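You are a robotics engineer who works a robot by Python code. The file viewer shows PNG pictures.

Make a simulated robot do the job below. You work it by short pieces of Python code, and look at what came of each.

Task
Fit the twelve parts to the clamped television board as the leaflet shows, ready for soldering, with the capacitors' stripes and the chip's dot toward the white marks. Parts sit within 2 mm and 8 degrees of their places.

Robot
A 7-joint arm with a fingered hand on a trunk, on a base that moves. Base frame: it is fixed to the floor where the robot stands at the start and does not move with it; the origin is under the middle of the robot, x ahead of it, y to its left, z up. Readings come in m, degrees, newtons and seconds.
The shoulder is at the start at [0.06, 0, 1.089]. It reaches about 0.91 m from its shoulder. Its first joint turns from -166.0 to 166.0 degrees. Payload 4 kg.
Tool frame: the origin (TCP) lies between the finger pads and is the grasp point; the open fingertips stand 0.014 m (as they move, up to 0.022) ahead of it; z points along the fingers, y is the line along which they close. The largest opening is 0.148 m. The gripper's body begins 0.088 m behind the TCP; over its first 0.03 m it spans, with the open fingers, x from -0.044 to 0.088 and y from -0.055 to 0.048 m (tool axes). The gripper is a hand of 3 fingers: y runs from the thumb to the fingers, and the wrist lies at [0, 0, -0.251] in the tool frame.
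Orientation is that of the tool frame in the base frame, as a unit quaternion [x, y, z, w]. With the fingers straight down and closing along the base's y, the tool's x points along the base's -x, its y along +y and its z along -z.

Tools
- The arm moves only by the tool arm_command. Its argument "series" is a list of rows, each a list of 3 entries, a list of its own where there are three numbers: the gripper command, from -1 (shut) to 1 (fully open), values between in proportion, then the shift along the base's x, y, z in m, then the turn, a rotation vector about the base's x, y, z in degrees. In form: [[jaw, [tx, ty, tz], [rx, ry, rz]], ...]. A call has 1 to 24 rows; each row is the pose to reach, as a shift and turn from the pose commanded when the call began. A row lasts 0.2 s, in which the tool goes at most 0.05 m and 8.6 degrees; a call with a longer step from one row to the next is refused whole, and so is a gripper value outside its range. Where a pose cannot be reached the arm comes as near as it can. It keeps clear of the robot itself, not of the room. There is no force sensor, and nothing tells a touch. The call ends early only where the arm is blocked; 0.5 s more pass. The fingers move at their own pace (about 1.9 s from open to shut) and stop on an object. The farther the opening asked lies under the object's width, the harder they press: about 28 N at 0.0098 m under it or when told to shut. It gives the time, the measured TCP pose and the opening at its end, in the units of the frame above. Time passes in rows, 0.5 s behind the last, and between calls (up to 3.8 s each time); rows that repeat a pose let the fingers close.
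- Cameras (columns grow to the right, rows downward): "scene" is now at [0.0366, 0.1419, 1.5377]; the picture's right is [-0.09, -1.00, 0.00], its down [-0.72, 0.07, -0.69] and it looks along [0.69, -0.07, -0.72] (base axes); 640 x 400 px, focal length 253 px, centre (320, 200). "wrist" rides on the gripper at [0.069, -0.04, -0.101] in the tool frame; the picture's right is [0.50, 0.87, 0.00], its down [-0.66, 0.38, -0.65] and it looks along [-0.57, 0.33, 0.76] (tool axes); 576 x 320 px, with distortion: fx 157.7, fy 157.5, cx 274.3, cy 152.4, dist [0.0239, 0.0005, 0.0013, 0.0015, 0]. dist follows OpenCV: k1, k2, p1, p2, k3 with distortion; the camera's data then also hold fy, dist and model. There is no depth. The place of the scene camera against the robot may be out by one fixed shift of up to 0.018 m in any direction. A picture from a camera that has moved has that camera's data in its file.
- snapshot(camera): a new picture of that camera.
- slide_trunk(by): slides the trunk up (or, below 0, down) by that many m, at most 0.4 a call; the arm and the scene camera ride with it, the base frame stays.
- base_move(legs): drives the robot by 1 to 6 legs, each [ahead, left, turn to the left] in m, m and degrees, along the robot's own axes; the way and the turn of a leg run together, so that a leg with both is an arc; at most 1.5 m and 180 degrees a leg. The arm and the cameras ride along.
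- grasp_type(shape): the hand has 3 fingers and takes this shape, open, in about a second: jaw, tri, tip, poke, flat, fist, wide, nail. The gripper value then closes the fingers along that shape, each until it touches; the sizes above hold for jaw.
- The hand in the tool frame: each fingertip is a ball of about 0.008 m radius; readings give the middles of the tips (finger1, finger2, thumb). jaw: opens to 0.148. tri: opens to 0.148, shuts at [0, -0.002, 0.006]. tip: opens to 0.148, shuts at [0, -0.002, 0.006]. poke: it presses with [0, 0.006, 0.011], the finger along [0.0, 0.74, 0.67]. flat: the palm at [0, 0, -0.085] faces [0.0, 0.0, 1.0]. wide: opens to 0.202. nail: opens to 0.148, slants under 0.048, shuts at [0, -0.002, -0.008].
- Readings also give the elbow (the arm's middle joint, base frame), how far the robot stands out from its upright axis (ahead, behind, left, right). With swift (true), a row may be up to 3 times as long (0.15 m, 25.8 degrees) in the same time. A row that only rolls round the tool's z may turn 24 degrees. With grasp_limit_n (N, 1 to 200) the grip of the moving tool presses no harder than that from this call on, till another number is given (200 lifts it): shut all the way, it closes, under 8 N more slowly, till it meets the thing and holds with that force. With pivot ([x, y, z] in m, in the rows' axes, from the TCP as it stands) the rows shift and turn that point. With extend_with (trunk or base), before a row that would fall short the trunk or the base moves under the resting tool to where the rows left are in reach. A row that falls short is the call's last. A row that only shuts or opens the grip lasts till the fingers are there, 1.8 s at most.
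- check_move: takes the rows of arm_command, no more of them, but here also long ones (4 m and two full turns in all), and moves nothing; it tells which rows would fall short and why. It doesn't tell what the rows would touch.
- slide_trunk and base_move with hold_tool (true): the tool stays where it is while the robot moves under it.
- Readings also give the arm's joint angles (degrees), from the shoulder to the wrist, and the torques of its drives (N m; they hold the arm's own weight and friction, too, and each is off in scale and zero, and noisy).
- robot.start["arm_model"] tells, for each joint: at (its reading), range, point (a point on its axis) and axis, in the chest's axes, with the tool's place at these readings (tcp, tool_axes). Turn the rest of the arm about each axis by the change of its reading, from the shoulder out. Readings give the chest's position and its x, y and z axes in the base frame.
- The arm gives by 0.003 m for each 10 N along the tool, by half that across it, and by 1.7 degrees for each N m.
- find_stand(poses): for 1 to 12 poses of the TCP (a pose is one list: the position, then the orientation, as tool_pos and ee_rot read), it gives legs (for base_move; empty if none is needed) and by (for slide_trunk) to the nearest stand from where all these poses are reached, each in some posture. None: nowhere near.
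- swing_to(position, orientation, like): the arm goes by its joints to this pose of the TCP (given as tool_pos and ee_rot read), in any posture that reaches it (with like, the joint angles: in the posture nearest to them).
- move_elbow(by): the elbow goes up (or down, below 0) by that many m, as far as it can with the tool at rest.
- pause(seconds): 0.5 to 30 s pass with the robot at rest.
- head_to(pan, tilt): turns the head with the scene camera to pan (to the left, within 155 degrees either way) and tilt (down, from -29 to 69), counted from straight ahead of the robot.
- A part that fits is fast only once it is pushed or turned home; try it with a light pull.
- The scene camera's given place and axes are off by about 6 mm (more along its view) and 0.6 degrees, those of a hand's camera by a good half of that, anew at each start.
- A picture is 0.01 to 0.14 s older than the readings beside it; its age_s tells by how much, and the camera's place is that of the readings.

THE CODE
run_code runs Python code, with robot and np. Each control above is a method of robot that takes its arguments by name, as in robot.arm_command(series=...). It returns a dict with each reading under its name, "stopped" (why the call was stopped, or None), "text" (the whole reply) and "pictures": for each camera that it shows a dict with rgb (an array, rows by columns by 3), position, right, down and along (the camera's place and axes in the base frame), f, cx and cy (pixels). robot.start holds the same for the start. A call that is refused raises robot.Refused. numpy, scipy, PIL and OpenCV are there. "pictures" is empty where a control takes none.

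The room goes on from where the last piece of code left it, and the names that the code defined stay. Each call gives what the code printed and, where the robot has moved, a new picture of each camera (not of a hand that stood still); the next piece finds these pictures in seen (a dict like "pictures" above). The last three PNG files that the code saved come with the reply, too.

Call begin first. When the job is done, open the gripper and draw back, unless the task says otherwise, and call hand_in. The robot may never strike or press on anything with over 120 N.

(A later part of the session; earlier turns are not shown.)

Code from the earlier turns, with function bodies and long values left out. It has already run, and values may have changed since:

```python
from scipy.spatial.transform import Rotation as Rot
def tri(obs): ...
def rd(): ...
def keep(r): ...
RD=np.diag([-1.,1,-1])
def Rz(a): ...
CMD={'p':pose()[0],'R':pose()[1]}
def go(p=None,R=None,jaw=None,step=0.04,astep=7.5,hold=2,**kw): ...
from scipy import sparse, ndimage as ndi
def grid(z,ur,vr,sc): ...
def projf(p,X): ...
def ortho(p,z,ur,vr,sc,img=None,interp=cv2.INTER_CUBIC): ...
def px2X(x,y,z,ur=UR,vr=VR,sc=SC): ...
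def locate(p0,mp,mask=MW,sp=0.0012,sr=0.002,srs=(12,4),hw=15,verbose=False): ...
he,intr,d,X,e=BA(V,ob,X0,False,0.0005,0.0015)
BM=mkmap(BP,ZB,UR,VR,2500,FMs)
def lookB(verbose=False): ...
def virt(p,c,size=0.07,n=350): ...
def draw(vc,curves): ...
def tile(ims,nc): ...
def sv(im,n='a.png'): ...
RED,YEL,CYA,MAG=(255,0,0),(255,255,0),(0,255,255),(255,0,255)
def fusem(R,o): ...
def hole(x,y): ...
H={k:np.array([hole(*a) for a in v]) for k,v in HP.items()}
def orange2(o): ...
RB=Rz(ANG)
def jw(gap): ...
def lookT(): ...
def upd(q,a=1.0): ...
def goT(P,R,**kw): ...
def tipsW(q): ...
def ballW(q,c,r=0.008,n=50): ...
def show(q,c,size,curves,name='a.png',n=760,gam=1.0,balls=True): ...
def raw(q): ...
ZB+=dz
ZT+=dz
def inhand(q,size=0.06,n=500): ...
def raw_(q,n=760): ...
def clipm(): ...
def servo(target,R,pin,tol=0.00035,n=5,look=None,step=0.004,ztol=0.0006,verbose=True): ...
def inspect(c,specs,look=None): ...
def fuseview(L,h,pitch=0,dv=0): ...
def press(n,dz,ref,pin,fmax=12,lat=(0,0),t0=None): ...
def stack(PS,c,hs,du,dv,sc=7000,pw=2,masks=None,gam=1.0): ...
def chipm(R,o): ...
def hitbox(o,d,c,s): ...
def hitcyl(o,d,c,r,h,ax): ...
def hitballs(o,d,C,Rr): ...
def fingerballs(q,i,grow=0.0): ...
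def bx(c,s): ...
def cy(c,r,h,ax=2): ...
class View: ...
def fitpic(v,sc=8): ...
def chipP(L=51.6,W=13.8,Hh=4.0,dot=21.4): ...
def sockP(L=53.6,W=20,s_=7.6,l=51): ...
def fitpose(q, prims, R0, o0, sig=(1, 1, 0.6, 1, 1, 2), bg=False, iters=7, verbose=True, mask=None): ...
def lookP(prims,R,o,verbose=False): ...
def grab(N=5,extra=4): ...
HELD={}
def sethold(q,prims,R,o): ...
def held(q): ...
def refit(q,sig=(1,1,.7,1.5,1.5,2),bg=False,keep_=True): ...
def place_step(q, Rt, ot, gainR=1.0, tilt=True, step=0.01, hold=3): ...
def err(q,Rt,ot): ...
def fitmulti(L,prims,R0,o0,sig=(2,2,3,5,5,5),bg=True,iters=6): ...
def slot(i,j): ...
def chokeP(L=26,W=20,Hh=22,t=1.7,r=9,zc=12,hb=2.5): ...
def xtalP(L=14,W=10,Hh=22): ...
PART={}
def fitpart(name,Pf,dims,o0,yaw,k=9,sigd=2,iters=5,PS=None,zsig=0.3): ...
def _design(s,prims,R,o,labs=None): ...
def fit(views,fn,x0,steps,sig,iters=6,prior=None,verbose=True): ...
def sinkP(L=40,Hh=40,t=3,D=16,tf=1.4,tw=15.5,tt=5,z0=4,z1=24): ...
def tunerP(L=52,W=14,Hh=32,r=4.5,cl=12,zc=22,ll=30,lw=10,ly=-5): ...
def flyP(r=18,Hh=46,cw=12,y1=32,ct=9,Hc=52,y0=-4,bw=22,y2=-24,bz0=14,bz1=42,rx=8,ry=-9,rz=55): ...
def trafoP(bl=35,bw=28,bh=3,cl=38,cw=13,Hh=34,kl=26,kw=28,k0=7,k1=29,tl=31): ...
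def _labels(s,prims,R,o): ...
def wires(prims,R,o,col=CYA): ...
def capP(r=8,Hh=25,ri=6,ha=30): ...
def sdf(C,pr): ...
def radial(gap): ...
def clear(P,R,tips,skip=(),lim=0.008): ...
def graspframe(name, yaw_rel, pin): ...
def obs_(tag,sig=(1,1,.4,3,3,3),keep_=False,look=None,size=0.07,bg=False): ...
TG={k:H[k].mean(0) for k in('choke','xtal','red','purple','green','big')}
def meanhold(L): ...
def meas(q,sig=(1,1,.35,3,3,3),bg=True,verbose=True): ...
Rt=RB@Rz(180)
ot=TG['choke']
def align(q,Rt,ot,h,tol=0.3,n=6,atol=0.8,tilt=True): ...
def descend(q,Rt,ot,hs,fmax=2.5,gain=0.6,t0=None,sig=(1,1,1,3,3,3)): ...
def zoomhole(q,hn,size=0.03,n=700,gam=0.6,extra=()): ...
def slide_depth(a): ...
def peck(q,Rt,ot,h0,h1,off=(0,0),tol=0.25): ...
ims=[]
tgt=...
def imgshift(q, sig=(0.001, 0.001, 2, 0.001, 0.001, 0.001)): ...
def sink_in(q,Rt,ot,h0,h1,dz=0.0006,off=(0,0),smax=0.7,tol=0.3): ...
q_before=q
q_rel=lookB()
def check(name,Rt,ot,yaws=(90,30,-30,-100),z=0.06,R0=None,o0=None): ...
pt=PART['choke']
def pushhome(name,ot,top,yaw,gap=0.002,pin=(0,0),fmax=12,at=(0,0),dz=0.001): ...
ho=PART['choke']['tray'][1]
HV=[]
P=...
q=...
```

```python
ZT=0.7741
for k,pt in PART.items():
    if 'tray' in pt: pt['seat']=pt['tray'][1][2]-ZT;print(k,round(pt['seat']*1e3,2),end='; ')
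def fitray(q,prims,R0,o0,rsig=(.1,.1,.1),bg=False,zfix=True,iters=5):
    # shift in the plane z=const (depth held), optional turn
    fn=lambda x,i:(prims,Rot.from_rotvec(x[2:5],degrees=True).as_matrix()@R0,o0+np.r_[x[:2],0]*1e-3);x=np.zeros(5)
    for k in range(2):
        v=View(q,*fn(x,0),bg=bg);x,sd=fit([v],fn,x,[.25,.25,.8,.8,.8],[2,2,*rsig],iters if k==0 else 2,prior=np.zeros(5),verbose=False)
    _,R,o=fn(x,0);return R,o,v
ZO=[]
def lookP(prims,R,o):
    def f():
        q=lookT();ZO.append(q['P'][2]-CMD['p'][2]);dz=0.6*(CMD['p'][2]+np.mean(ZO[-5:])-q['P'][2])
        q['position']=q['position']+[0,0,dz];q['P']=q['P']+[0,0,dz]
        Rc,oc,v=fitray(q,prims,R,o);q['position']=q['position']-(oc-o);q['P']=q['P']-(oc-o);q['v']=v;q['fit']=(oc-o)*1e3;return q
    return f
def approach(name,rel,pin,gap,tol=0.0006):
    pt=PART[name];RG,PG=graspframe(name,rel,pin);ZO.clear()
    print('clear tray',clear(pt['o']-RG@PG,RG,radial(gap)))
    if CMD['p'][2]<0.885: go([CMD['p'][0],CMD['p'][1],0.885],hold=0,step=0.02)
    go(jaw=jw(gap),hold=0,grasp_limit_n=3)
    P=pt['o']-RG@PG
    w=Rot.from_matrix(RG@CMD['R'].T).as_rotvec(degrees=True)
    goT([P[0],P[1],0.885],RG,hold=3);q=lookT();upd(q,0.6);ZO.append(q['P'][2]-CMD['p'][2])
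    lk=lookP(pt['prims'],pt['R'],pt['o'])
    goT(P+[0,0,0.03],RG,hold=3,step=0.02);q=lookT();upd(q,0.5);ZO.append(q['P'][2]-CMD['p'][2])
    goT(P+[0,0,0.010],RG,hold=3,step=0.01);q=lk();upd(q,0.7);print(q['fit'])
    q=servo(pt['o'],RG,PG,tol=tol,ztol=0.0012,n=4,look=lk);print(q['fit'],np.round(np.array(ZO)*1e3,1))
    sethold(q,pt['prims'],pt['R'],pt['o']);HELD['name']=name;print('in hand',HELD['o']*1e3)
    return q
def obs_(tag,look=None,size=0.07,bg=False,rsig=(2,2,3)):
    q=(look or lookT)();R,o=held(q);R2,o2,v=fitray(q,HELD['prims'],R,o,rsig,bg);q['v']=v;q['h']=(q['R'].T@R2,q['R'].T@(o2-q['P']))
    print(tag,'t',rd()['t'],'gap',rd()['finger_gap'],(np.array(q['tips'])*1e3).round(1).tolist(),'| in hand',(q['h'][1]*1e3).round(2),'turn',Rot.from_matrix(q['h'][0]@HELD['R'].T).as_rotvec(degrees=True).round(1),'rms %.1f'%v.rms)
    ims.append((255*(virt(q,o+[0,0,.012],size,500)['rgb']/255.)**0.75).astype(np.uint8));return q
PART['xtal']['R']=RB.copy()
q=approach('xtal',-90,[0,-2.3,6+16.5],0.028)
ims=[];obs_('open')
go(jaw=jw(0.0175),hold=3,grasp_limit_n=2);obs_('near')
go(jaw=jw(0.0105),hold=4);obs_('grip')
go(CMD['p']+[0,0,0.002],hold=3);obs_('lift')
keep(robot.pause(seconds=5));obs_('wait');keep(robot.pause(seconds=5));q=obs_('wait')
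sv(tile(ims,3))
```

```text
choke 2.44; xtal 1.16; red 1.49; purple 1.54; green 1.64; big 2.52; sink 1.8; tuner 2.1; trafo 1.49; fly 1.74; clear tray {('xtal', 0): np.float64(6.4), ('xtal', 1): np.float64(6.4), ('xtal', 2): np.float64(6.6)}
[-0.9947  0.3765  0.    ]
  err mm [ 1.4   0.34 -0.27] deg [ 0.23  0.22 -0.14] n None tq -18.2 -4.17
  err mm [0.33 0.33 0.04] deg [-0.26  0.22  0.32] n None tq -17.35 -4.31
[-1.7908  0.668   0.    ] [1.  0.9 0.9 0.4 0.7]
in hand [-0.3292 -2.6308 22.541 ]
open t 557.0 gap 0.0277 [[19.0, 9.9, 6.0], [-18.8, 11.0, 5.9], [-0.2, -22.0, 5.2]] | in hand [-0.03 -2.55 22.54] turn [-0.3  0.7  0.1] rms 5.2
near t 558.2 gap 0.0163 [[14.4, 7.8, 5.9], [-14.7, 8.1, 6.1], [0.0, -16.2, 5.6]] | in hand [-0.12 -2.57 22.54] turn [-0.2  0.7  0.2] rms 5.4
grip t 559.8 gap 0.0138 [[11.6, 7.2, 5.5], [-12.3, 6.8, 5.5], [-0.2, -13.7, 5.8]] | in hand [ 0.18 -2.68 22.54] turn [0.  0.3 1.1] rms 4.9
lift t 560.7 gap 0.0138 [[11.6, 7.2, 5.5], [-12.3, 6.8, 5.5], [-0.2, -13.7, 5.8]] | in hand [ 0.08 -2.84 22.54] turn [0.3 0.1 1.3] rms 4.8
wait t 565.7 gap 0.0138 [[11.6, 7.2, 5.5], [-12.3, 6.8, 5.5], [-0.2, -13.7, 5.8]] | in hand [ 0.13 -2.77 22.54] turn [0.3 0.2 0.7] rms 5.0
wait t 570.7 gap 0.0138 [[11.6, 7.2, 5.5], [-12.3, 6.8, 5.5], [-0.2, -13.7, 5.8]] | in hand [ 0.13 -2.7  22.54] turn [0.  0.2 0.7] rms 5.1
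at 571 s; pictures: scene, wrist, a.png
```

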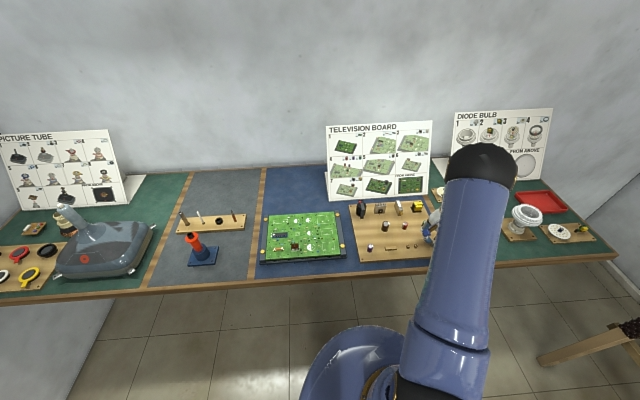

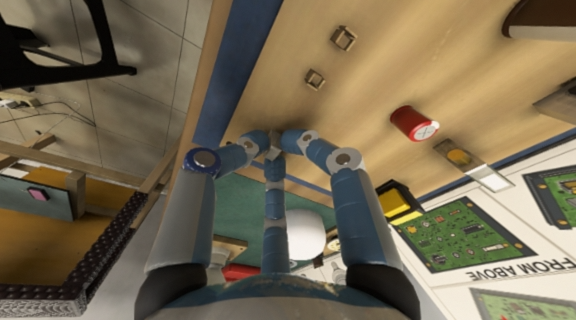

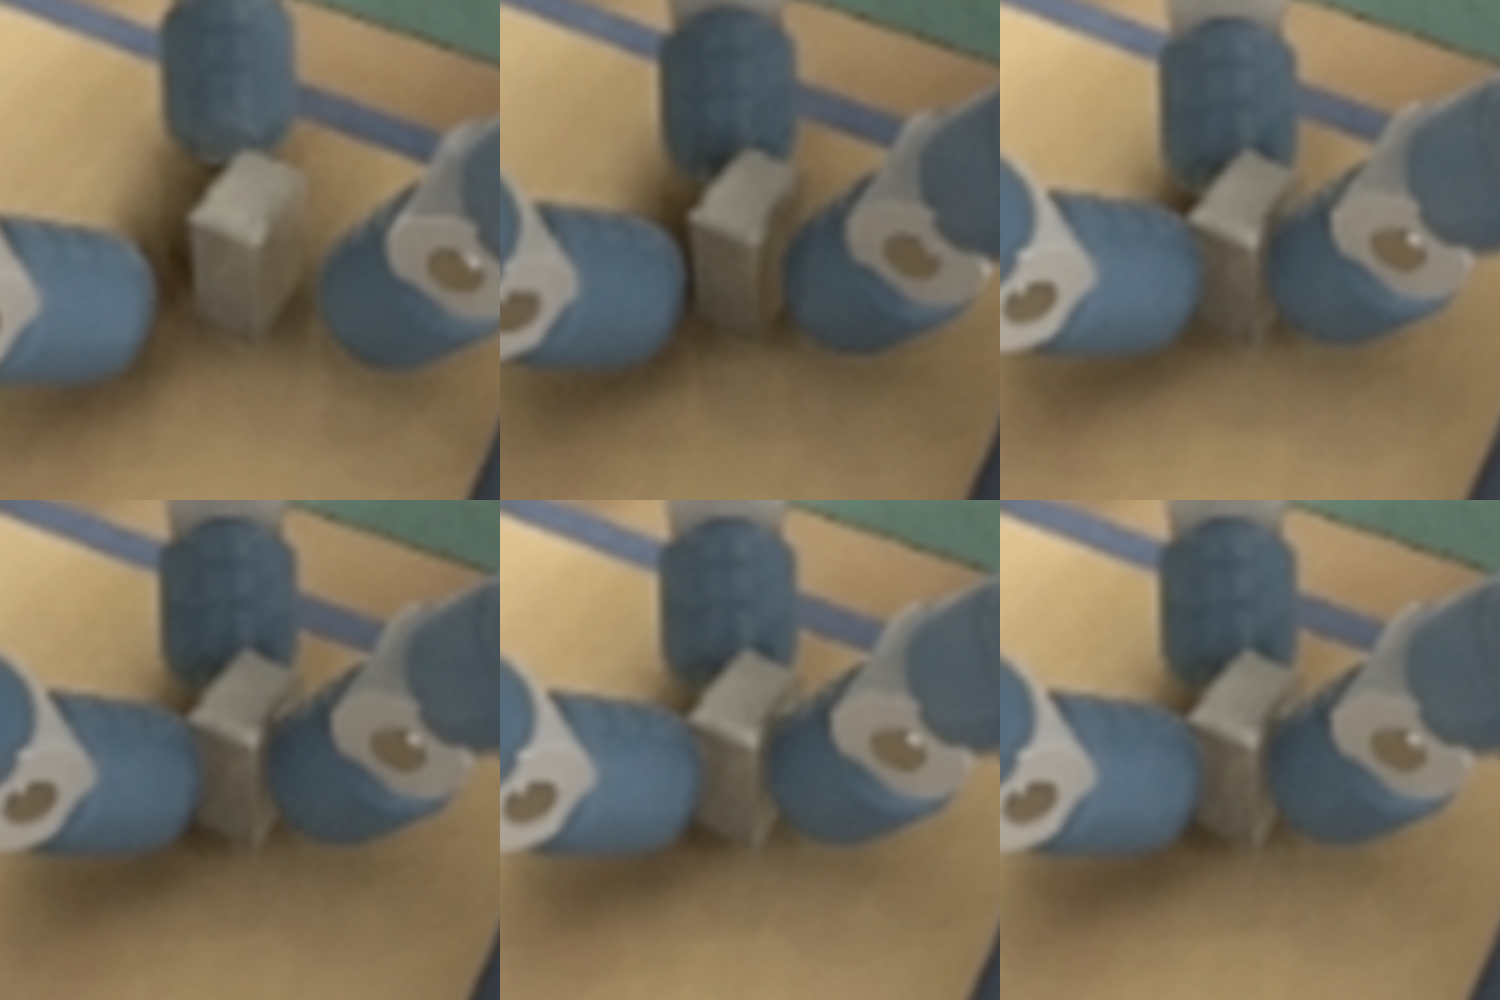

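```python
def carry(Rt,ot,zsafe=0.885,via=None):
    go(CMD['p']+[0,0,0.009],step=0.003,hold=0);go([CMD['p'][0],CMD['p'][1],zsafe],step=0.02,hold=0)
    Rh=Rt@HELD['R'].T;yaw=np.degrees(np.arctan2((Rh@RD.T)[1,0],(Rh@RD.T)[0,0]));Rh=Rz(yaw)@RD;P=ot-Rh@HELD['o']
    if via is not None: goT([(CMD['p'][0]+P[0])/2,(CMD['p'][1]+P[1])/2,zsafe],Rz(via)@RD,hold=0,step=0.03)
    goT([P[0],P[1],zsafe],Rh,hold=3,step=0.03);upd(lookB());print('clear board',clear(P,Rh,rd()['fingertips'],[HELD['name']]))
    HS=[]
    for h in(0.03,0.02,0.012):
        goT(P+[0,0,h],Rh,hold=3,step=0.02);q=lookB();upd(q);q=obs_('h%.0f'%(h*1e3),look=lambda:q,bg=True);HS.append(q['h'])
    meanhold(HS[1:]);err(q,Rt,ot);return q
def insert(q,Rt,ot,L=0.005,tries=4,tol=0.3,hend=0.0003,fmax=2.0):
    for t_ in range(tries):
        for k in range(10):
            place_step(q,Rt,ot+[0,0,L+0.0012],hold=3,step=0.005,gainR=0.8 if k<2 else 0.4);q=lookB();R,o=held(q);e=(o-ot)*1e3;w=Rot.from_matrix(R@Rt.T).as_rotvec(degrees=True)
            if np.hypot(e[0],e[1])<tol*(1+k*0.08) and abs(w[2])<0.8: break
        s0=imgshift(q);t0=q['tq'][1];print('hover',e.round(2),w.round(1),'moves',k+1,'slip0',s0.round(2))
        stalled=False
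        for k in range(14):
            R,o=held(q);e=o-ot;g=0.5 if (k>0 and np.hypot(e[0],e[1])>0.0005) else 0
            go(CMD['p']+[-g*e[0],-g*e[1],-0.001],hold=2);q=lookB();R,o=held(q);s_=imgshift(q)-s0;h=(o-ot)[2]*1e3
            print('  at',((o-ot)*1e3).round(2),'slip',s_.round(2),'part h %.2f'%(h+s_[0]+s0[0]),'dtq %.2f'%(q['tq'][1]-t0),q['n'])
            if s_[0]>0.65 or q['tq'][1]-t0>fmax: stalled=True;break
            if h<hend*1e3: break
        q['hp']=h+s_[0]+s0[0];q['slip']=s_+s0
        return q
Rt=RB.copy();ot=TG['xtal']+[0,0,PART['xtal']['seat']]
HELD['R'],HELD['o']=q['h'];ims=[]
q=carry(Rt,ot);sv(fitpic(q['v']),'b.png')
q=insert(q,Rt,ot)
show(q,ot+[0,0,0.01],0.06,wires(HELD['prims'],Rt,ot),gam=0.7,balls=False);
```

```text
clear board {}
h30 t 578.2 gap 0.0136 [[11.6, 7.2, 5.5], [-12.3, 6.8, 5.5], [-0.2, -13.7, 5.8]] | in hand [ 0.28 -2.8  22.54] turn [ 0.3  0.5 -0.2] rms 5.6
h20 t 579.1 gap 0.0136 [[11.6, 7.2, 5.5], [-12.3, 6.8, 5.5], [-0.2, -13.7, 5.8]] | in hand [ 0.23 -2.64 22.54] turn [-0.   0.3 -0.5] rms 5.5
h12 t 580.0 gap 0.0136 [[11.6, 7.2, 5.5], [-12.3, 6.8, 5.5], [-0.2, -13.7, 5.8]] | in hand [ 0.48 -2.64 22.54] turn [0.4 1.1 0.9] rms 6.5
  part err mm [-0.72  0.4  12.89] deg [ 1.18  0.44 -0.42] tq -19.06 tips [[11.6, 7.2, 5.5], [-12.3, 6.8, 5.5], [-0.2, -13.7, 5.8]] t 580.0
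hover [-0.15 -0.06  6.59] [ 0.1 -0.   0.1] moves 1 slip0 [ 0.11 -0.03]
  at [-0.04  0.03  5.74] slip [0.2  0.04] part h 6.05 dtq 0.34 43
  at [-0.09 -0.01  5.7 ] slip [0.25 0.07] part h 6.05 dtq 0.46 40
  at [-1.05  0.1   4.69] slip [0.47 0.17] part h 5.27 dtq 0.94 41
  at [0.14 0.25 3.67] slip [1.4  0.07] part h 5.18 dtq 1.39 41
at 584 s; pictures: scene, wrist, b.png, a.png
```

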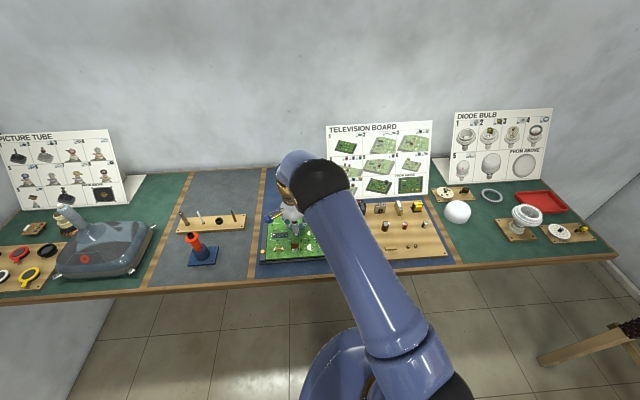

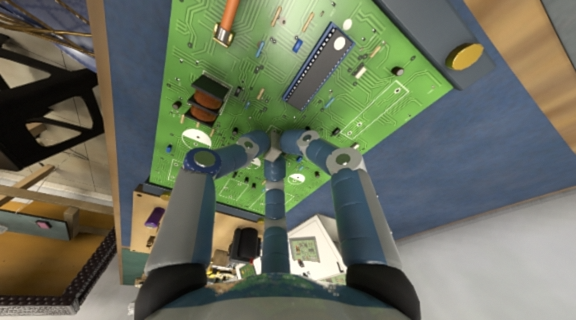

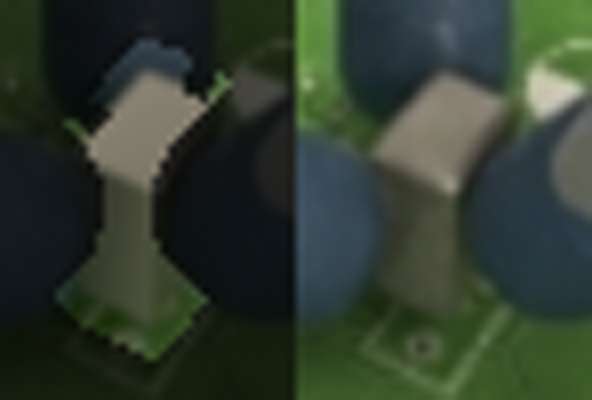

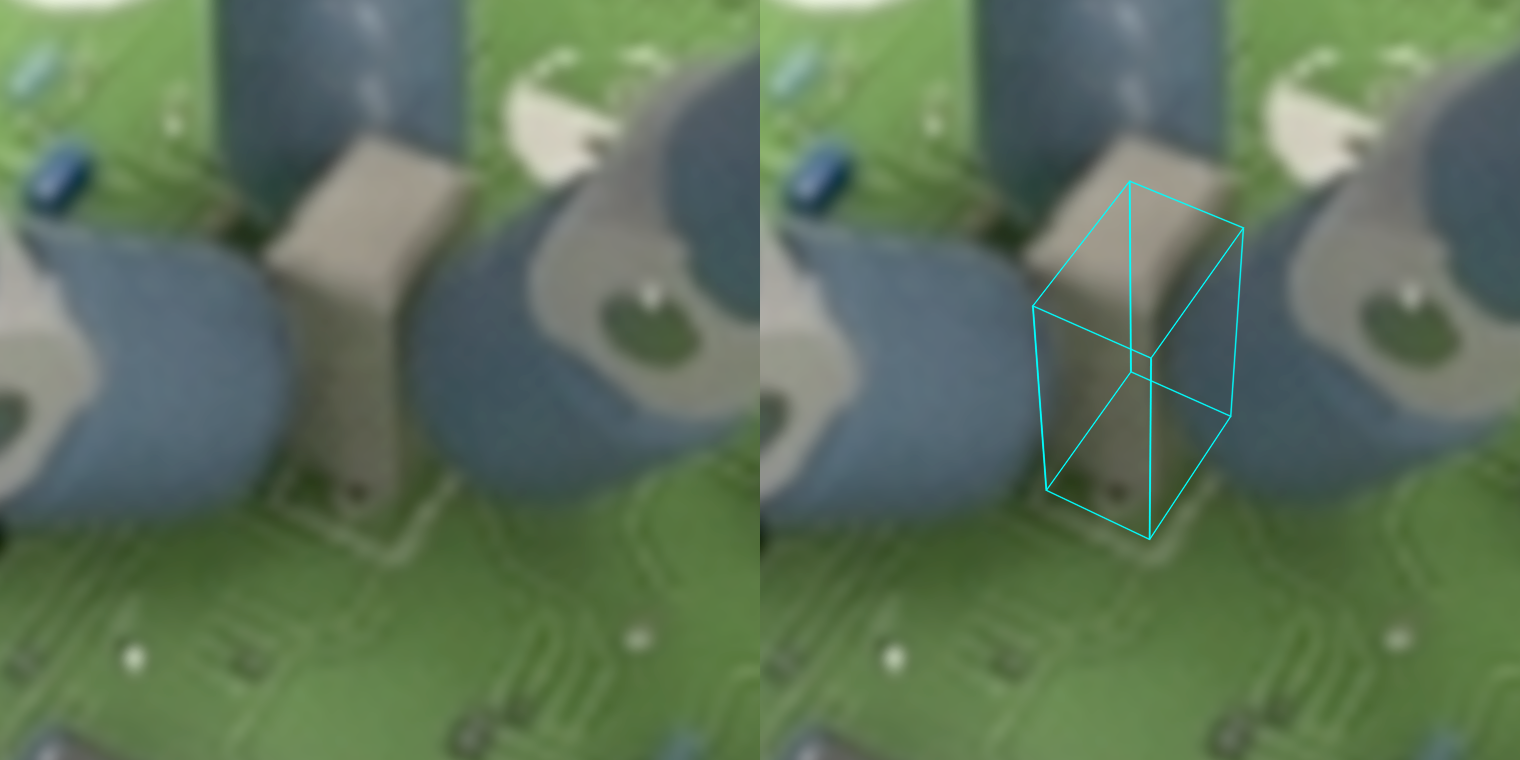

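```python
import inspect as _I
HELD['o'][2]-=q['slip'][0]*1e-3
go(CMD['p']+[0,0,0.005],step=0.003,hold=3)
ims=[];q=lookB(True);q=obs_('up',look=lambda:q,bg=True);err(q,Rt,ot);print(imgshift(q))
R,o=held(q)
hc=[(np.array([h+[0.0012*np.cos(a),0.0012*np.sin(a),0] for a in np.linspace(0,6.3,20)]),RED) for h in H['xtal']]
show(q,o+[0,0,0.006],0.06,wires(HELD['prims'],R,o)+hc,gam=0.75,balls=False)
```

```text
loc n 43 / 44 med 0.12 shift mm [-0.75 -0.34  0.1 ] deg [-0.01  0.04  0.  ]
up t 585.0 gap 0.0138 [[11.6, 7.2, 5.5], [-12.3, 6.8, 5.5], [-0.1, -14.3, 6.3]] | in hand [ 1.21 -3.29 21.01] turn [ 0.2  0.9 -0.2] rms 7.6
  part err mm [-0.06 -1.33  9.88] deg [0.18 0.01 0.1 ] tq -18.55 tips [[11.6, 7.2, 5.5], [-12.3, 6.8, 5.5], [-0.1, -14.3, 6.3]] t 585.0
[-0.8997  0.2048]
at 585 s; pictures: scene, wrist, a.png
```

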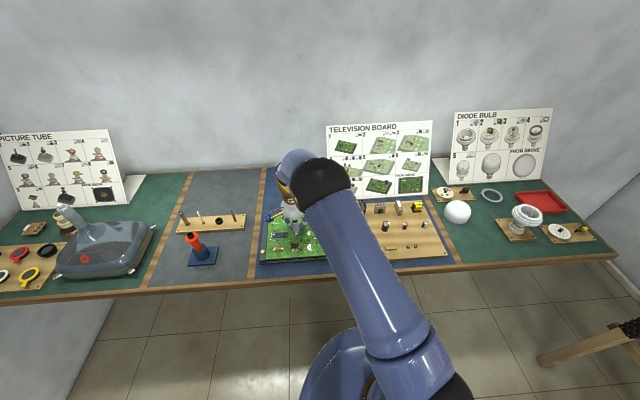

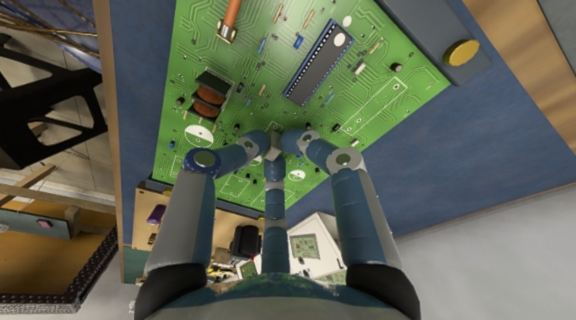

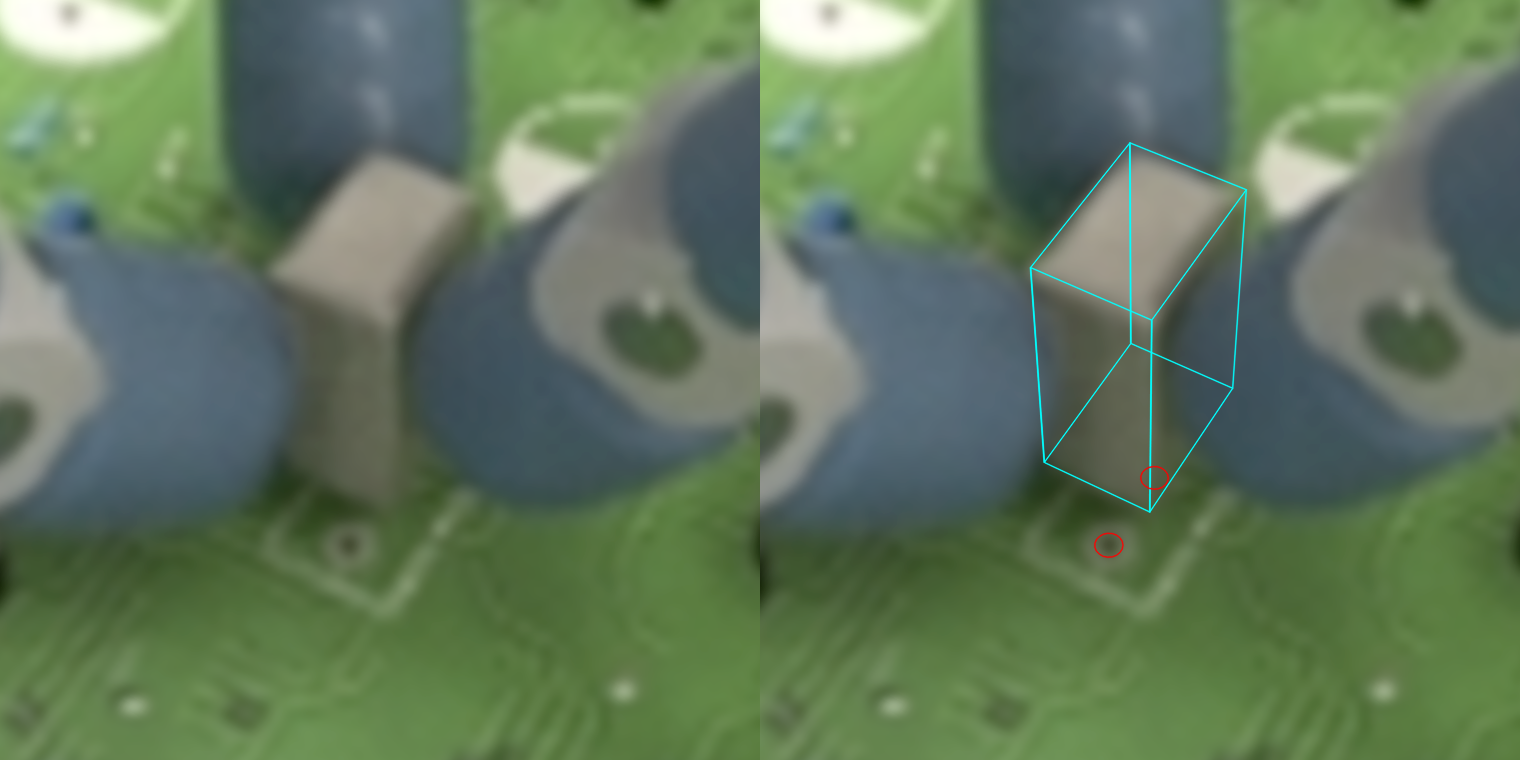

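```python
s=imgshift(q);HELD['o'][2]-=s[0]*1e-3
ims=[];q=obs_('up',look=lambda:q,bg=True);print(HELD['o']*1e3,imgshift(q))
q=insert(q,Rt,ot)
```

```text
up t 585.0 gap 0.0138 [[11.6, 7.2, 5.5], [-12.3, 6.8, 5.5], [-0.1, -14.3, 6.3]] | in hand [ 0.36 -2.91 21.93] turn [0.4 0.4 0.7] rms 7.2
[ 0.353  -2.6412 21.9264] [-0.0272  0.2042]
hover [0.28 0.08 5.79] [-0.1  0.  -0.2] moves 3 slip0 [0.14 0.15]
  at [1.27 0.14 5.69] slip [ 0.23 -0.21] part h 6.05 dtq -0.50 43
  at [ 0.3  -0.58  5.09] slip [ 0.32 -0.16] part h 5.55 dtq 0.63 39
  at [0.67 0.07 4.01] slip [ 1.   -0.15] part h 5.14 dtq 1.16 41
at 590 s; pictures: scene, wrist
```

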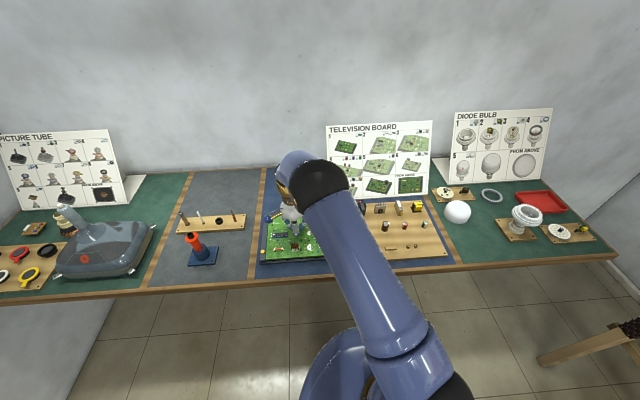

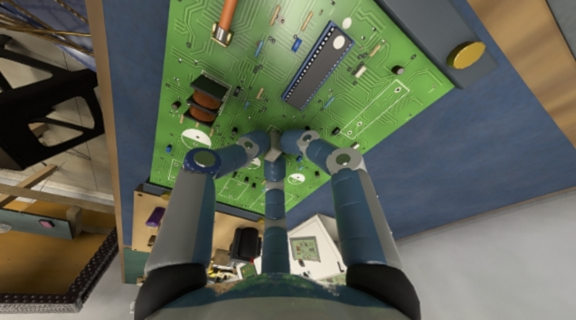

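```python
PK=[]
def peck(Rt,ot,offs,L=0.005,dz=0.0007,smax=0.6,hend=0.0003,lift=0.003,fmax=3.0,verbose=True,updxy=True):
    for off in offs:
        o2=ot+np.r_[np.array(off)*1e-3,0]
        q=lookB();R,o=held(q)
        go(CMD['p']+[0,0,max(0.001,L+lift+0.001-(o-ot)[2])],step=0.003,hold=2);q=lookB()
        s=imgshift(q);HELD['o'][2]-=s[0]*1e-3
        q=obs_('pk',look=lambda:q,bg=True,rsig=(1,1,2))
        if updxy: meanhold([q['h'],(HELD['R'],HELD['o'])])
        place_step(q,Rt,o2+[0,0,L+lift-0.0005],hold=2,step=0.005,gainR=0.7);q=lookB();s0=imgshift(q);t0=q['tq'][1];log=[]
        for k in range(30):
            R,o=held(q);e=o-o2;lat=np.hypot(e[0],e[1])*1e3;h=e[2]
            if h<L-0.0015: g=0.3 if lat>0.4 else 0;d=0.001
            else:
                g=0.6 if lat>0.15 else 0;d=dz
                if h<L+0.0012 and h>L+0.0002 and lat>0.35 and k<14: d=0.0001
            go(CMD['p']+[-g*e[0],-g*e[1],-d],hold=2);q=lookB();R,o=held(q);s_=imgshift(q)-s0;e=(o-ot)*1e3
            log.append('(%.2f %.2f %.2f s%.2f q%.1f)'%(*e,s_[0],q['tq'][1]-t0))
            if s_[0]>smax or q['tq'][1]-t0>fmax or e[2]<hend*1e3: break
        hp=e[2]+s_[0]+s0[0];print('off',off,' '.join(log),'part h %.2f'%hp,'yaw %.1f'%Rot.from_matrix(R@Rt.T).as_rotvec(degrees=True)[2]);q['hp']=hp;q['slip']=s_+s0;PK.append((off,log,hp))
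        if hp<L*1e3-1.5: print('IN');break
    return q
ims=[]
q=peck(Rt,ot,[(-0.15,0.35),(-0.15,0.35),(0,0)])
```

```text
pk t 590.7 gap 0.0137 [[11.6, 7.2, 5.5], [-12.3, 6.8, 5.5], [0.4, -13.8, 6.0]] | in hand [ 0.44 -2.97 21.76] turn [0.7 0.5 0. ] rms 6.9
off (-0.15, 0.35) (-0.85 0.10 6.97 s0.11 q0.7) (0.15 0.14 6.85 s0.23 q0.3) (-0.66 0.25 5.93 s0.30 q0.8) (0.30 0.27 5.87 s0.37 q0.5) (0.30 0.24 5.90 s0.32 q0.5) (0.34 0.25 5.89 s0.32 q0.3) (-0.54 0.38 5.96 s0.23 q0.5) (-0.56 0.40 5.92 s0.33 q0.4) (0.08 0.95 5.85 s0.19 q0.1) (0.14 0.91 5.84 s0.20 q0.3) (-0.66 1.00 5.42 s0.25 q0.5) (-0.68 0.22 4.88 s0.66 q1.4) part h 5.47 yaw -0.2
pk t 600.8 gap 0.0138 [[11.6, 7.2, 5.5], [-12.3, 6.8, 5.5], [0.4, -13.8, 6.0]] | in hand [ 0.27 -3.15 21.74] turn [0.5 0.2 0.3] rms 7.0
off (-0.15, 0.35) (1.00 1.05 6.28 s0.24 q0.5) (-0.02 0.27 6.22 s0.23 q1.2) (-0.90 -0.43 6.07 s0.13 q0.9) (0.09 -0.36 5.43 s0.43 q1.2) (0.17 -0.29 5.45 s0.42 q1.1) (-0.11 0.71 5.04 s0.40 q1.4) (-0.10 0.76 4.59 s0.81 q1.6) part h 5.36 yaw 0.1
pk t 607.7 gap 0.014 [[11.6, 7.2, 5.5], [-12.3, 6.8, 5.5], [0.4, -13.8, 6.0]] | in hand [ 0.46 -3.02 21.72] turn [0.1 0.6 0.9] rms 6.4
off (0, 0) (0.10 -0.41 7.19 s0.14 q-0.5) (-0.63 0.64 6.93 s-0.03 q0.3) (-0.64 -0.14 5.91 s0.29 q0.4) (0.44 -0.10 5.84 s0.33 q-0.2) (0.07 0.48 5.75 s0.26 q0.4) (0.02 0.50 5.75 s0.27 q-0.0) (-0.10 -0.69 5.62 s0.31 q-0.1) (-0.03 -0.73 5.59 s0.30 q0.2) (-0.02 -0.72 5.58 s0.27 q-0.1) (0.14 0.22 5.54 s0.30 q-0.1) (0.07 0.30 5.54 s0.33 q-0.1) (0.00 -0.50 4.93 s0.74 q0.9) part h 5.67 yaw -0.3
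at 617 s; pictures: scene, wrist
```

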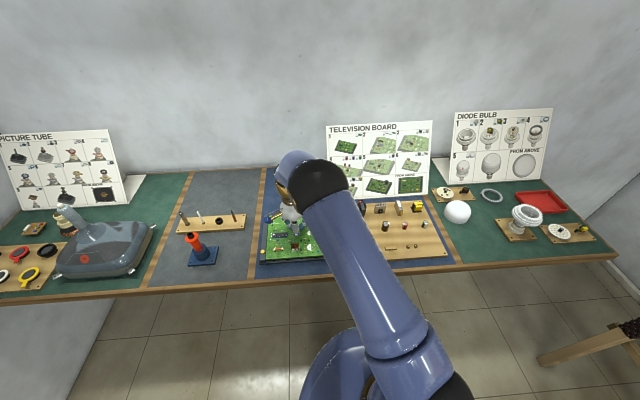

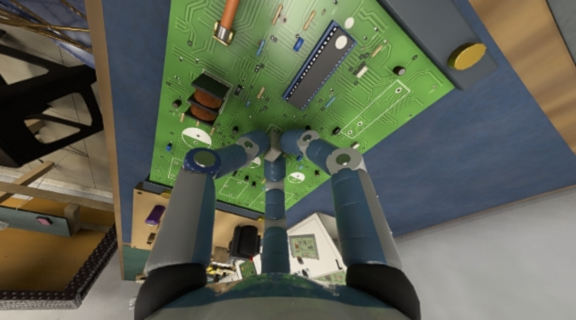

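```python
go(CMD['p']+[0,0,0.010],step=0.003,hold=3);q=lookB();err(q,Rt,ot)
print({k:rd()[k] for k in rd() if k not in('pictures','text')})
for by in(-0.001,-0.001,-0.002,0.002,0.002):
    r=keep(robot.slide_trunk(by=by));CMD['p']=CMD['p']+[0,0,by];q=lookB();print(by,end='');err(q,Rt,ot);print('    ',r['tool_pos'],[r[k] for k in r if 'joint' in k and 'torq' not in k],[ (k,r[k]) for k in r if 'trunk' in k])
print(r['text'])
```

```text
part err mm [ 1.12 -0.22 13.46] deg [-0.    0.19 -0.31] tq -18.53 tips [[11.6, 7.2, 5.5], [-12.3, 6.8, 5.5], [0.4, -13.8, 6.0]] t 618.4
{'stopped': None, 't': 618.4, 'tool_pos': [0.6949, 0.3319, 0.8268], 'ee_rot': [0.592, 0.806, -0.006, 0.014], 'finger_gap': 0.014, 'shape': 'jaw', 'fingertips': [[0.0116, 0.0072, 0.0055], [-0.0123, 0.0068, 0.0055], [0.0004, -0.0138, 0.006]], 'joint angles': [-26.7, 54.3, -10.8, 76.2, 9.0, 50.6, 14.0], 'joint torques': [0.22, -18.53, -1.11, -4.81, -0.01, 0.04, -0.02], 'elbow': [0.457, 0.194, 1.2551], "joints allow a turn about the tool's z of": [180.0, -220.0], 'trunk travel left (down, up)': [-0.522, 0.068], 'robot x, y, heading': [0.1848, -0.0182, 16.8], 'stands out': [0.641, 0.345, 0.327, 0.289], 'chest position': [0.1822, -0.0174, 1.0862], 'chest axes': [[0.9574, 0.2887, -0.0001], [-0.2887, 0.9574, -0.0001], [0.0001, 0.0002, 1.0]], 'head pan, tilt': [-5.4, 46.1]}
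-0.001  part err mm [ 1.34 -0.07 12.06] deg [-0.01  0.21 -0.31] tq -18.75 tips [[11.6, 7.2, 5.5], [-12.3, 6.8, 5.5], [0.4, -13.8, 6.0]] t 619.0
     [0.695, 0.3318, 0.8236] [[-26.7, 54.4, -10.8, 76.2, 9.0, 50.5, 14.0]] [('trunk travel left (down, up)', [-0.521, 0.069])]
-0.001  part err mm [ 1.39 -0.87 11.69] deg [-0.01  0.2  -0.32] tq -18.32 tips [[11.6, 7.2, 5.5], [-12.3, 6.8, 5.5], [0.4, -13.8, 6.0]] t 619.8
     [0.6957, 0.3311, 0.8252] [[-26.6, 54.5, -10.8, 76.2, 9.0, 50.4, 13.9]] [('trunk travel left (down, up)', [-0.52, 0.07])]
-0.002  part err mm [ 1.34 -0.08  9.33] deg [-0.01  0.21 -0.34] tq -18.5 tips [[11.6, 7.2, 5.5], [-12.3, 6.8, 5.5], [0.4, -13.8, 6.0]] t 620.4
     [0.6941, 0.3325, 0.8216] [[-27.3, 54.5, -11.9, 76.1, 10.2, 50.7, 13.3]] [('trunk travel left (down, up)', [-0.518, 0.072])]
0.002  part err mm [ 0.99 -0.06 11.32] deg [-0.03  0.2  -0.31] tq -18.18 tips [[11.6, 7.2, 5.5], [-12.3, 6.8, 5.5], [0.4, -13.8, 6.0]] t 621.0
     [0.6941, 0.332, 0.8235] [[-27.3, 54.3, -11.9, 76.2, 10.1, 50.8, 13.3]] [('trunk travel left (down, up)', [-0.52, 0.07])]
0.002  part err mm [ 0.97 -0.12 13.07] deg [-0.01  0.17 -0.31] tq -18.71 tips [[11.6, 7.2, 5.5], [-12.3, 6.8, 5.5], [0.4, -13.8, 6.0]] t 621.5
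     [0.6937, 0.3324, 0.8252] [[-27.3, 54.1, -11.9, 76.2, 10.0, 50.9, 13.3]] [('trunk travel left (down, up)', [-0.522, 0.068])]
t: 621.5
tool_pos: [0.6937, 0.3324, 0.8252]
ee_rot: [0.593, 0.805, -0.007, 0.015]
finger_gap: 0.014
shape: jaw
fingertips: [[0.0116, 0.0072, 0.0055], [-0.0123, 0.0068, 0.0055], [0.0004, -0.0138, 0.006]]
joint angles: [-27.3, 54.1, -11.9, 76.2, 10.0, 50.9, 13.3]
joint torques: [0.13, -18.71, -1.3, -5.12, 0.0, 0.09, -0.02]
elbow: [0.4572, 0.1991, 1.2536]
trunk travel left (down, up): [-0.522, 0.068]
robot x, y, heading: [0.1848, -0.0182, 16.8]
stands out: [0.641, 0.345, 0.327, 0.289]
chest position: [0.1817, -0.0176, 1.0848]
chest axes: [[0.9574, 0.2887, 0.0], [-0.2887, 0.9574, -0.0001], [0.0, 0.0001, 1.0]]
head pan, tilt: [-5.4, 46.1]
at 622 s; pictures: scene, wrist
```

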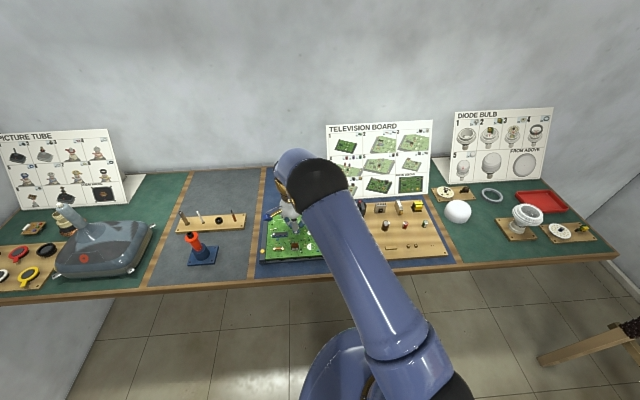

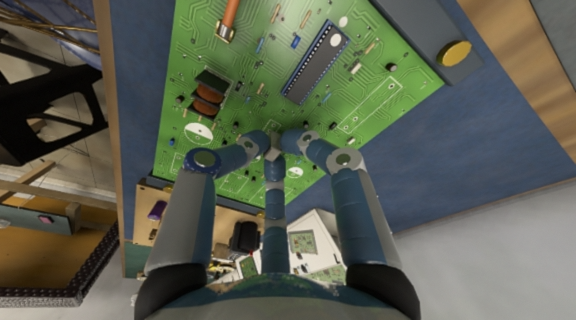

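```python
def trunk(by):
    r=keep(robot.slide_trunk(by=by));CMD['p']=CMD['p']+[0,0,by];return r
def hover(Rt,o2,h,tol=0.25,n=14,q=None,ztol=0.7):
    q=q or lookB()
    for k in range(n):
        R,o=held(q);e=(o-o2-[0,0,h])*1e3;w=Rot.from_matrix(R@Rt.T).as_rotvec(degrees=True)
        if np.hypot(e[0],e[1])<tol*(1+0.04*k) and abs(w[2])<0.8 and abs(e[2])<ztol: break
        if np.linalg.norm(e)>2 or np.linalg.norm(w)>0.8: place_step(q,Rt,o2+[0,0,h],hold=3,step=0.005,gainR=0.8)
        else: go(CMD['p']-0.55e-3*e,hold=2)
        q=lookB()
    R,o=held(q);print(' hover',((o-o2)*1e3).round(2),Rot.from_matrix(R@Rt.T).as_rotvec(degrees=True).round(1),'moves',k,end=' ');return q
def tpeck(Rt,ot,offs,L=0.0053,hend=0.0003,fmax=3.0,upd_=True,tol=0.25):
    for off in offs:
        o2=ot+np.r_[np.array(off)*1e-3,0]
        q=lookB();R,o=held(q)
        if (o-ot)[2]<L+0.001: trunk(round(L+0.0018-(o-ot)[2],4));q=lookB()
        if upd_:
            s=imgshift(q);HELD['o'][2]-=s[0]*1e-3;q=obs_('pk',look=lambda:q,bg=True,rsig=(1,1,2));meanhold([q['h'],(HELD['R'],HELD['o'])])
        q=hover(Rt,o2,L+0.0013,q=q,tol=tol);s0=imgshift(q);t0=q['tq'][1];log=[];R,o=held(q)
        by=-max(0.0012,(o-ot)[2]-(L-0.0014))
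        for k in range(8):
            trunk(round(by,4));q=lookB();R,o=held(q);s_=imgshift(q)-s0;e=(o-ot)*1e3
            log.append('(%.2f %.2f %.2f s%.2f q%.1f)'%(*e,s_[0],q['tq'][1]-t0))
            if s_[0]>0.85 or q['tq'][1]-t0>fmax or e[2]<hend*1e3+0.3: break
            by=-max(0.001,min(0.0015,e[2]*1e-3-hend))
        hp=e[2]+s_[0]+s0[0];print('off',off,' '.join(log),'part h %.2f'%hp);q['hp']=hp;q['slip']=s_+s0;PK.append((off,log,hp))
        if hp<L*1e3-1.8: print('IN');break
    return q
ims=[];q=tpeck(Rt,ot,[(0,0.1),(0,0.1)])
```

```text
pk t 621.5 gap 0.014 [[11.6, 7.2, 5.5], [-12.3, 6.8, 5.5], [0.4, -13.8, 6.0]] | in hand [ 0.35 -3.09 21.55] turn [0.2 0.  0.3] rms 7.1
 hover [-0.23 -0.22  6.61] [-0.1 -0.2  0. ] moves 8 off (0, 0.1) (0.05 0.08 4.70 s0.71 q1.7) (0.10 0.16 3.79 s1.37 q2.2) part h 5.10
pk t 629.4 gap 0.0134 [[11.6, 7.2, 5.5], [-12.3, 6.8, 5.5], [-0.1, -14.5, 5.9]] | in hand [ 0.36 -2.99 21.37] turn [0.4 0.  0.2] rms 7.3
 hover [-0.31 -0.12  6.15] [-0.   0.  -0.1] moves 13 off (0, 0.1) (-0.21 0.06 4.69 s0.38 q1.1) (-0.17 0.12 3.72 s1.03 q1.8) part h 5.06
at 640 s; pictures: scene, wrist
```

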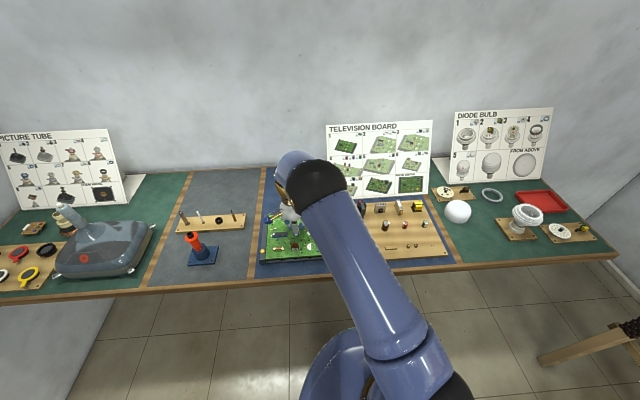

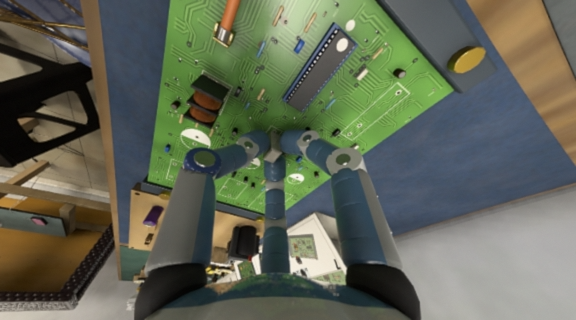

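```python
trunk(0.004);go(CMD['p']+[0,0,0.012],step=0.004,hold=3);q=lookB();ims=[];s=imgshift(q);print(s);HELD['o'][2]-=s[0]*1e-3;q=obs_('up',look=lambda:q,bg=True);err(q,Rt,ot)
print(type(BM), BM.keys() if isinstance(BM,dict) else BM.shape)
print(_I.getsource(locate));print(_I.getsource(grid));print(PART['xtal']['tray'])
R,o=held(q)
show(q,o+[0,0,0.002],0.06,wires(HELD['prims'],R,o)+hc+wires(HELD['prims'],Rt,ot)[:1],gam=0.75,balls=False)
```

```text
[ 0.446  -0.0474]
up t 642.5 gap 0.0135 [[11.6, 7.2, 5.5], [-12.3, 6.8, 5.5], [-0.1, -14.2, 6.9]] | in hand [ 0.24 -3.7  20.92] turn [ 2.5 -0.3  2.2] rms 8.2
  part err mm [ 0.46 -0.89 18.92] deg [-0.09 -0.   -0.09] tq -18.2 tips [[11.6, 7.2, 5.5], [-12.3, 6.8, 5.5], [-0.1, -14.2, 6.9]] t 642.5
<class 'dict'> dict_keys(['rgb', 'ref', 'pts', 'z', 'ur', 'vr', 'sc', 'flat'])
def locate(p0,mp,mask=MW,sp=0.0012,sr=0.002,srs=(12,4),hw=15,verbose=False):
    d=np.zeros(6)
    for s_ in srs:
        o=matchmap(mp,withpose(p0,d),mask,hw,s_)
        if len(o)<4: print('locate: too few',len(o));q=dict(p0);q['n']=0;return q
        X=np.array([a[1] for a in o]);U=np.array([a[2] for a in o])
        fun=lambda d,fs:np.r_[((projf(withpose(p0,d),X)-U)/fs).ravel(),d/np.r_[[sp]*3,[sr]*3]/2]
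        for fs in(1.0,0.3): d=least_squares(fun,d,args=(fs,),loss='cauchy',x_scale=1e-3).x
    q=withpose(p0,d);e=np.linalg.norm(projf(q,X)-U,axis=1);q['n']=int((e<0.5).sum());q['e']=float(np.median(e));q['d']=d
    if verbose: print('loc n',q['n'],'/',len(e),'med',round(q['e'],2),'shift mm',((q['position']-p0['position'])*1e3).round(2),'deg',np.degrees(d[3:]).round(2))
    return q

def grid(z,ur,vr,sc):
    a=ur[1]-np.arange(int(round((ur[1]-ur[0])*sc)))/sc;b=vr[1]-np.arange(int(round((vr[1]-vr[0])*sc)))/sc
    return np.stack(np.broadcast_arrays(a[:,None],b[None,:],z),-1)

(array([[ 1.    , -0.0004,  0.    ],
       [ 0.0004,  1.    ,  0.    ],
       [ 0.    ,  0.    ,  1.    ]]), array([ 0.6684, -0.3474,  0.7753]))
at 643 s; pictures: scene, wrist, a.png
```

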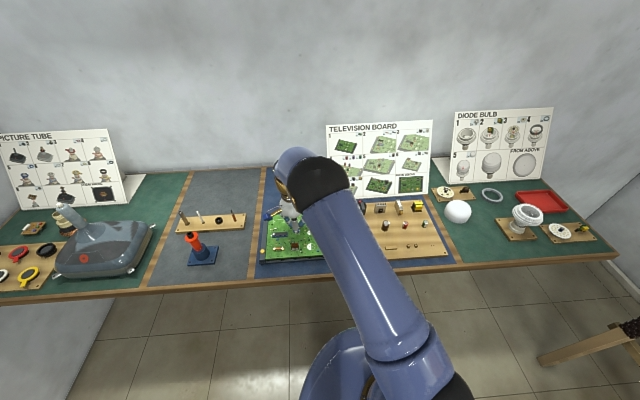

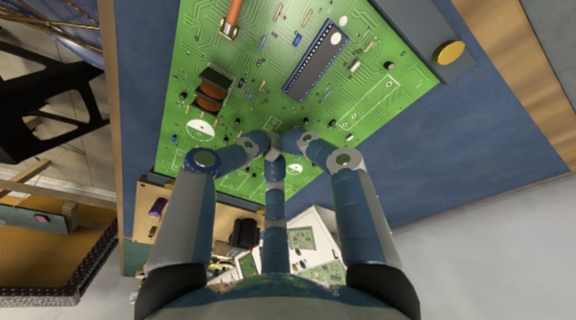

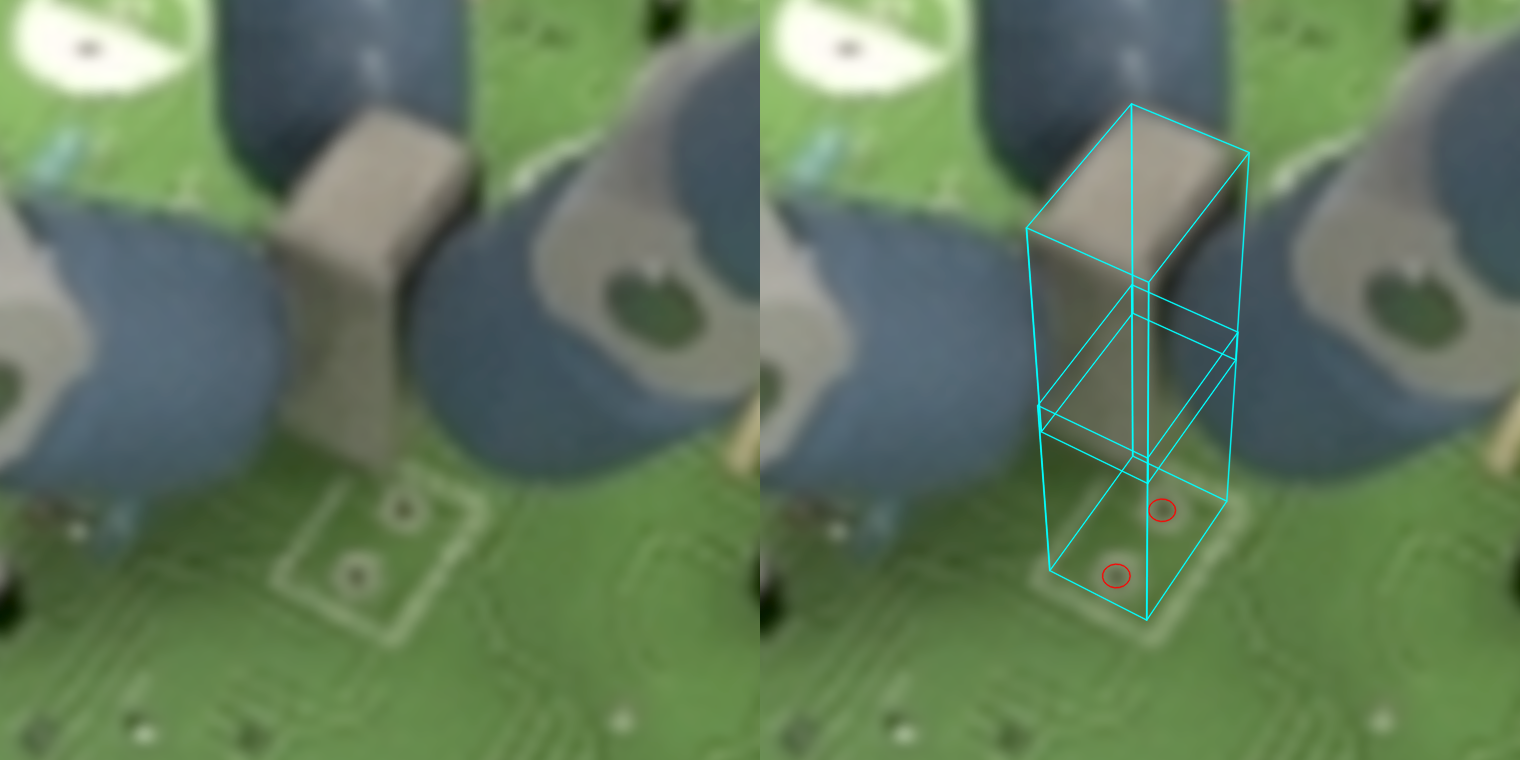

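```python
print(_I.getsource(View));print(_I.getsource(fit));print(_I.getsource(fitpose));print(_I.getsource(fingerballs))
q=lookB();R,o=held(q);d=o-q['position'];d/=-d[2]
WB=TG['big']+[0,0.0065,0]
hz=0.028
tgt=WB-d*hz+np.array([0,0,0]) 
print(tgt,o)
go([CMD['p'][0],CMD['p'][1],0.87],hold=0,step=0.02)
P=tgt-q['R']@HELD['o'];print(clear(P,q['R'],rd()['fingertips'],['xtal']))
```

```text
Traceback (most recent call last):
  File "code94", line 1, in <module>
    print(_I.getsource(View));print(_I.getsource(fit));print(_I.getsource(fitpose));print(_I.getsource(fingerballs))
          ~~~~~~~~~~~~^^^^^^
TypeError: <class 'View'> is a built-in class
at 643 s; pictures: none, as the robot has not moved
```

```python
q=lookB();R,o=held(q);d=o-q['position'];d/=-d[2]
go([CMD['p'][0],CMD['p'][1],0.865],hold=0,step=0.02)
ims=[];QS=[];Rh=q['R']
for WB,hz in[(TG['big']+[0.002,0.0065,0],0.035),(TG['big']+[-0.003,0.008,0],0.035),(np.array([0.60,0.08,0.763]),0.07),(np.array([0.70,-0.09,0.763]),0.085)]:
    tgt=WB-d*hz;P=tgt-Rh@HELD['o'];print(P,clear(P,Rh,rd()['fingertips'],['xtal']))
    goT(P,Rh,hold=3,step=0.02);q=lookT();R,o=held(q)
    R2,o2,v=fitray(q,HELD['prims'],R,o,(4,4,4),False);h=(q['R'].T@R2,q['R'].T@(o2-q['P']));QS.append((q,h))
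    print((h[1]*1e3).round(2),Rot.from_matrix(h[0]@HELD['R'].T).as_rotvec(degrees=True).round(1),v.rms,(np.array(q['tips'])*1e3).round(1).tolist())
    im=show(q,o+[0,0,0.011],0.04,wires(HELD['prims'],R,o),name=None,n=400,gam=0.7,balls=False);ims.append(np.vstack([im[:,:400],im[:,400:]]))
sv(np.hstack(ims));print(HELD)
```

```text
[0.6863 0.1048 0.8455] {}
[ 1.   -2.7  20.91] [-0.1  1.2  3.2] 8.706228357931135 [[11.6, 7.2, 5.5], [-12.3, 6.8, 5.5], [-0.1, -14.2, 6.9]]
[0.6813 0.1063 0.8455] {}
[ 0.71 -3.39 20.91] [1.7 0.5 3.3] 7.687985010470236 [[11.6, 7.2, 5.5], [-12.3, 6.8, 5.5], [-0.1, -14.2, 6.9]]
[0.5762 0.1268 0.854 ] {}
[ 0.83 -3.23 20.91] [1.2 0.8 2. ] 9.095223686073385 [[11.6, 7.2, 5.5], [-12.3, 6.8, 5.5], [-0.1, -14.2, 6.9]]
[ 0.6706 -0.0333  0.869 ] {}
[ 0.5  -4.47 20.89] [ 5.1 -0.5  5.1] 7.072014414773464 [[11.6, 7.2, 5.5], [-12.3, 6.8, 5.5], [-0.1, -14.2, 6.9]]
{'prims': [('b', array([0.    , 0.    , 0.0118]), array([0.0097, 0.0141, 0.0237]))], 'R': array([[-0.0364,  0.9988, -0.0319],
       [ 0.9992,  0.037 ,  0.0154],
       [ 0.0166, -0.0313, -0.9994]]), 'o': array([ 0.0004, -0.003 ,  0.0209]), 'name': 'xtal'}
at 650 s; pictures: scene, wrist, a.png
```

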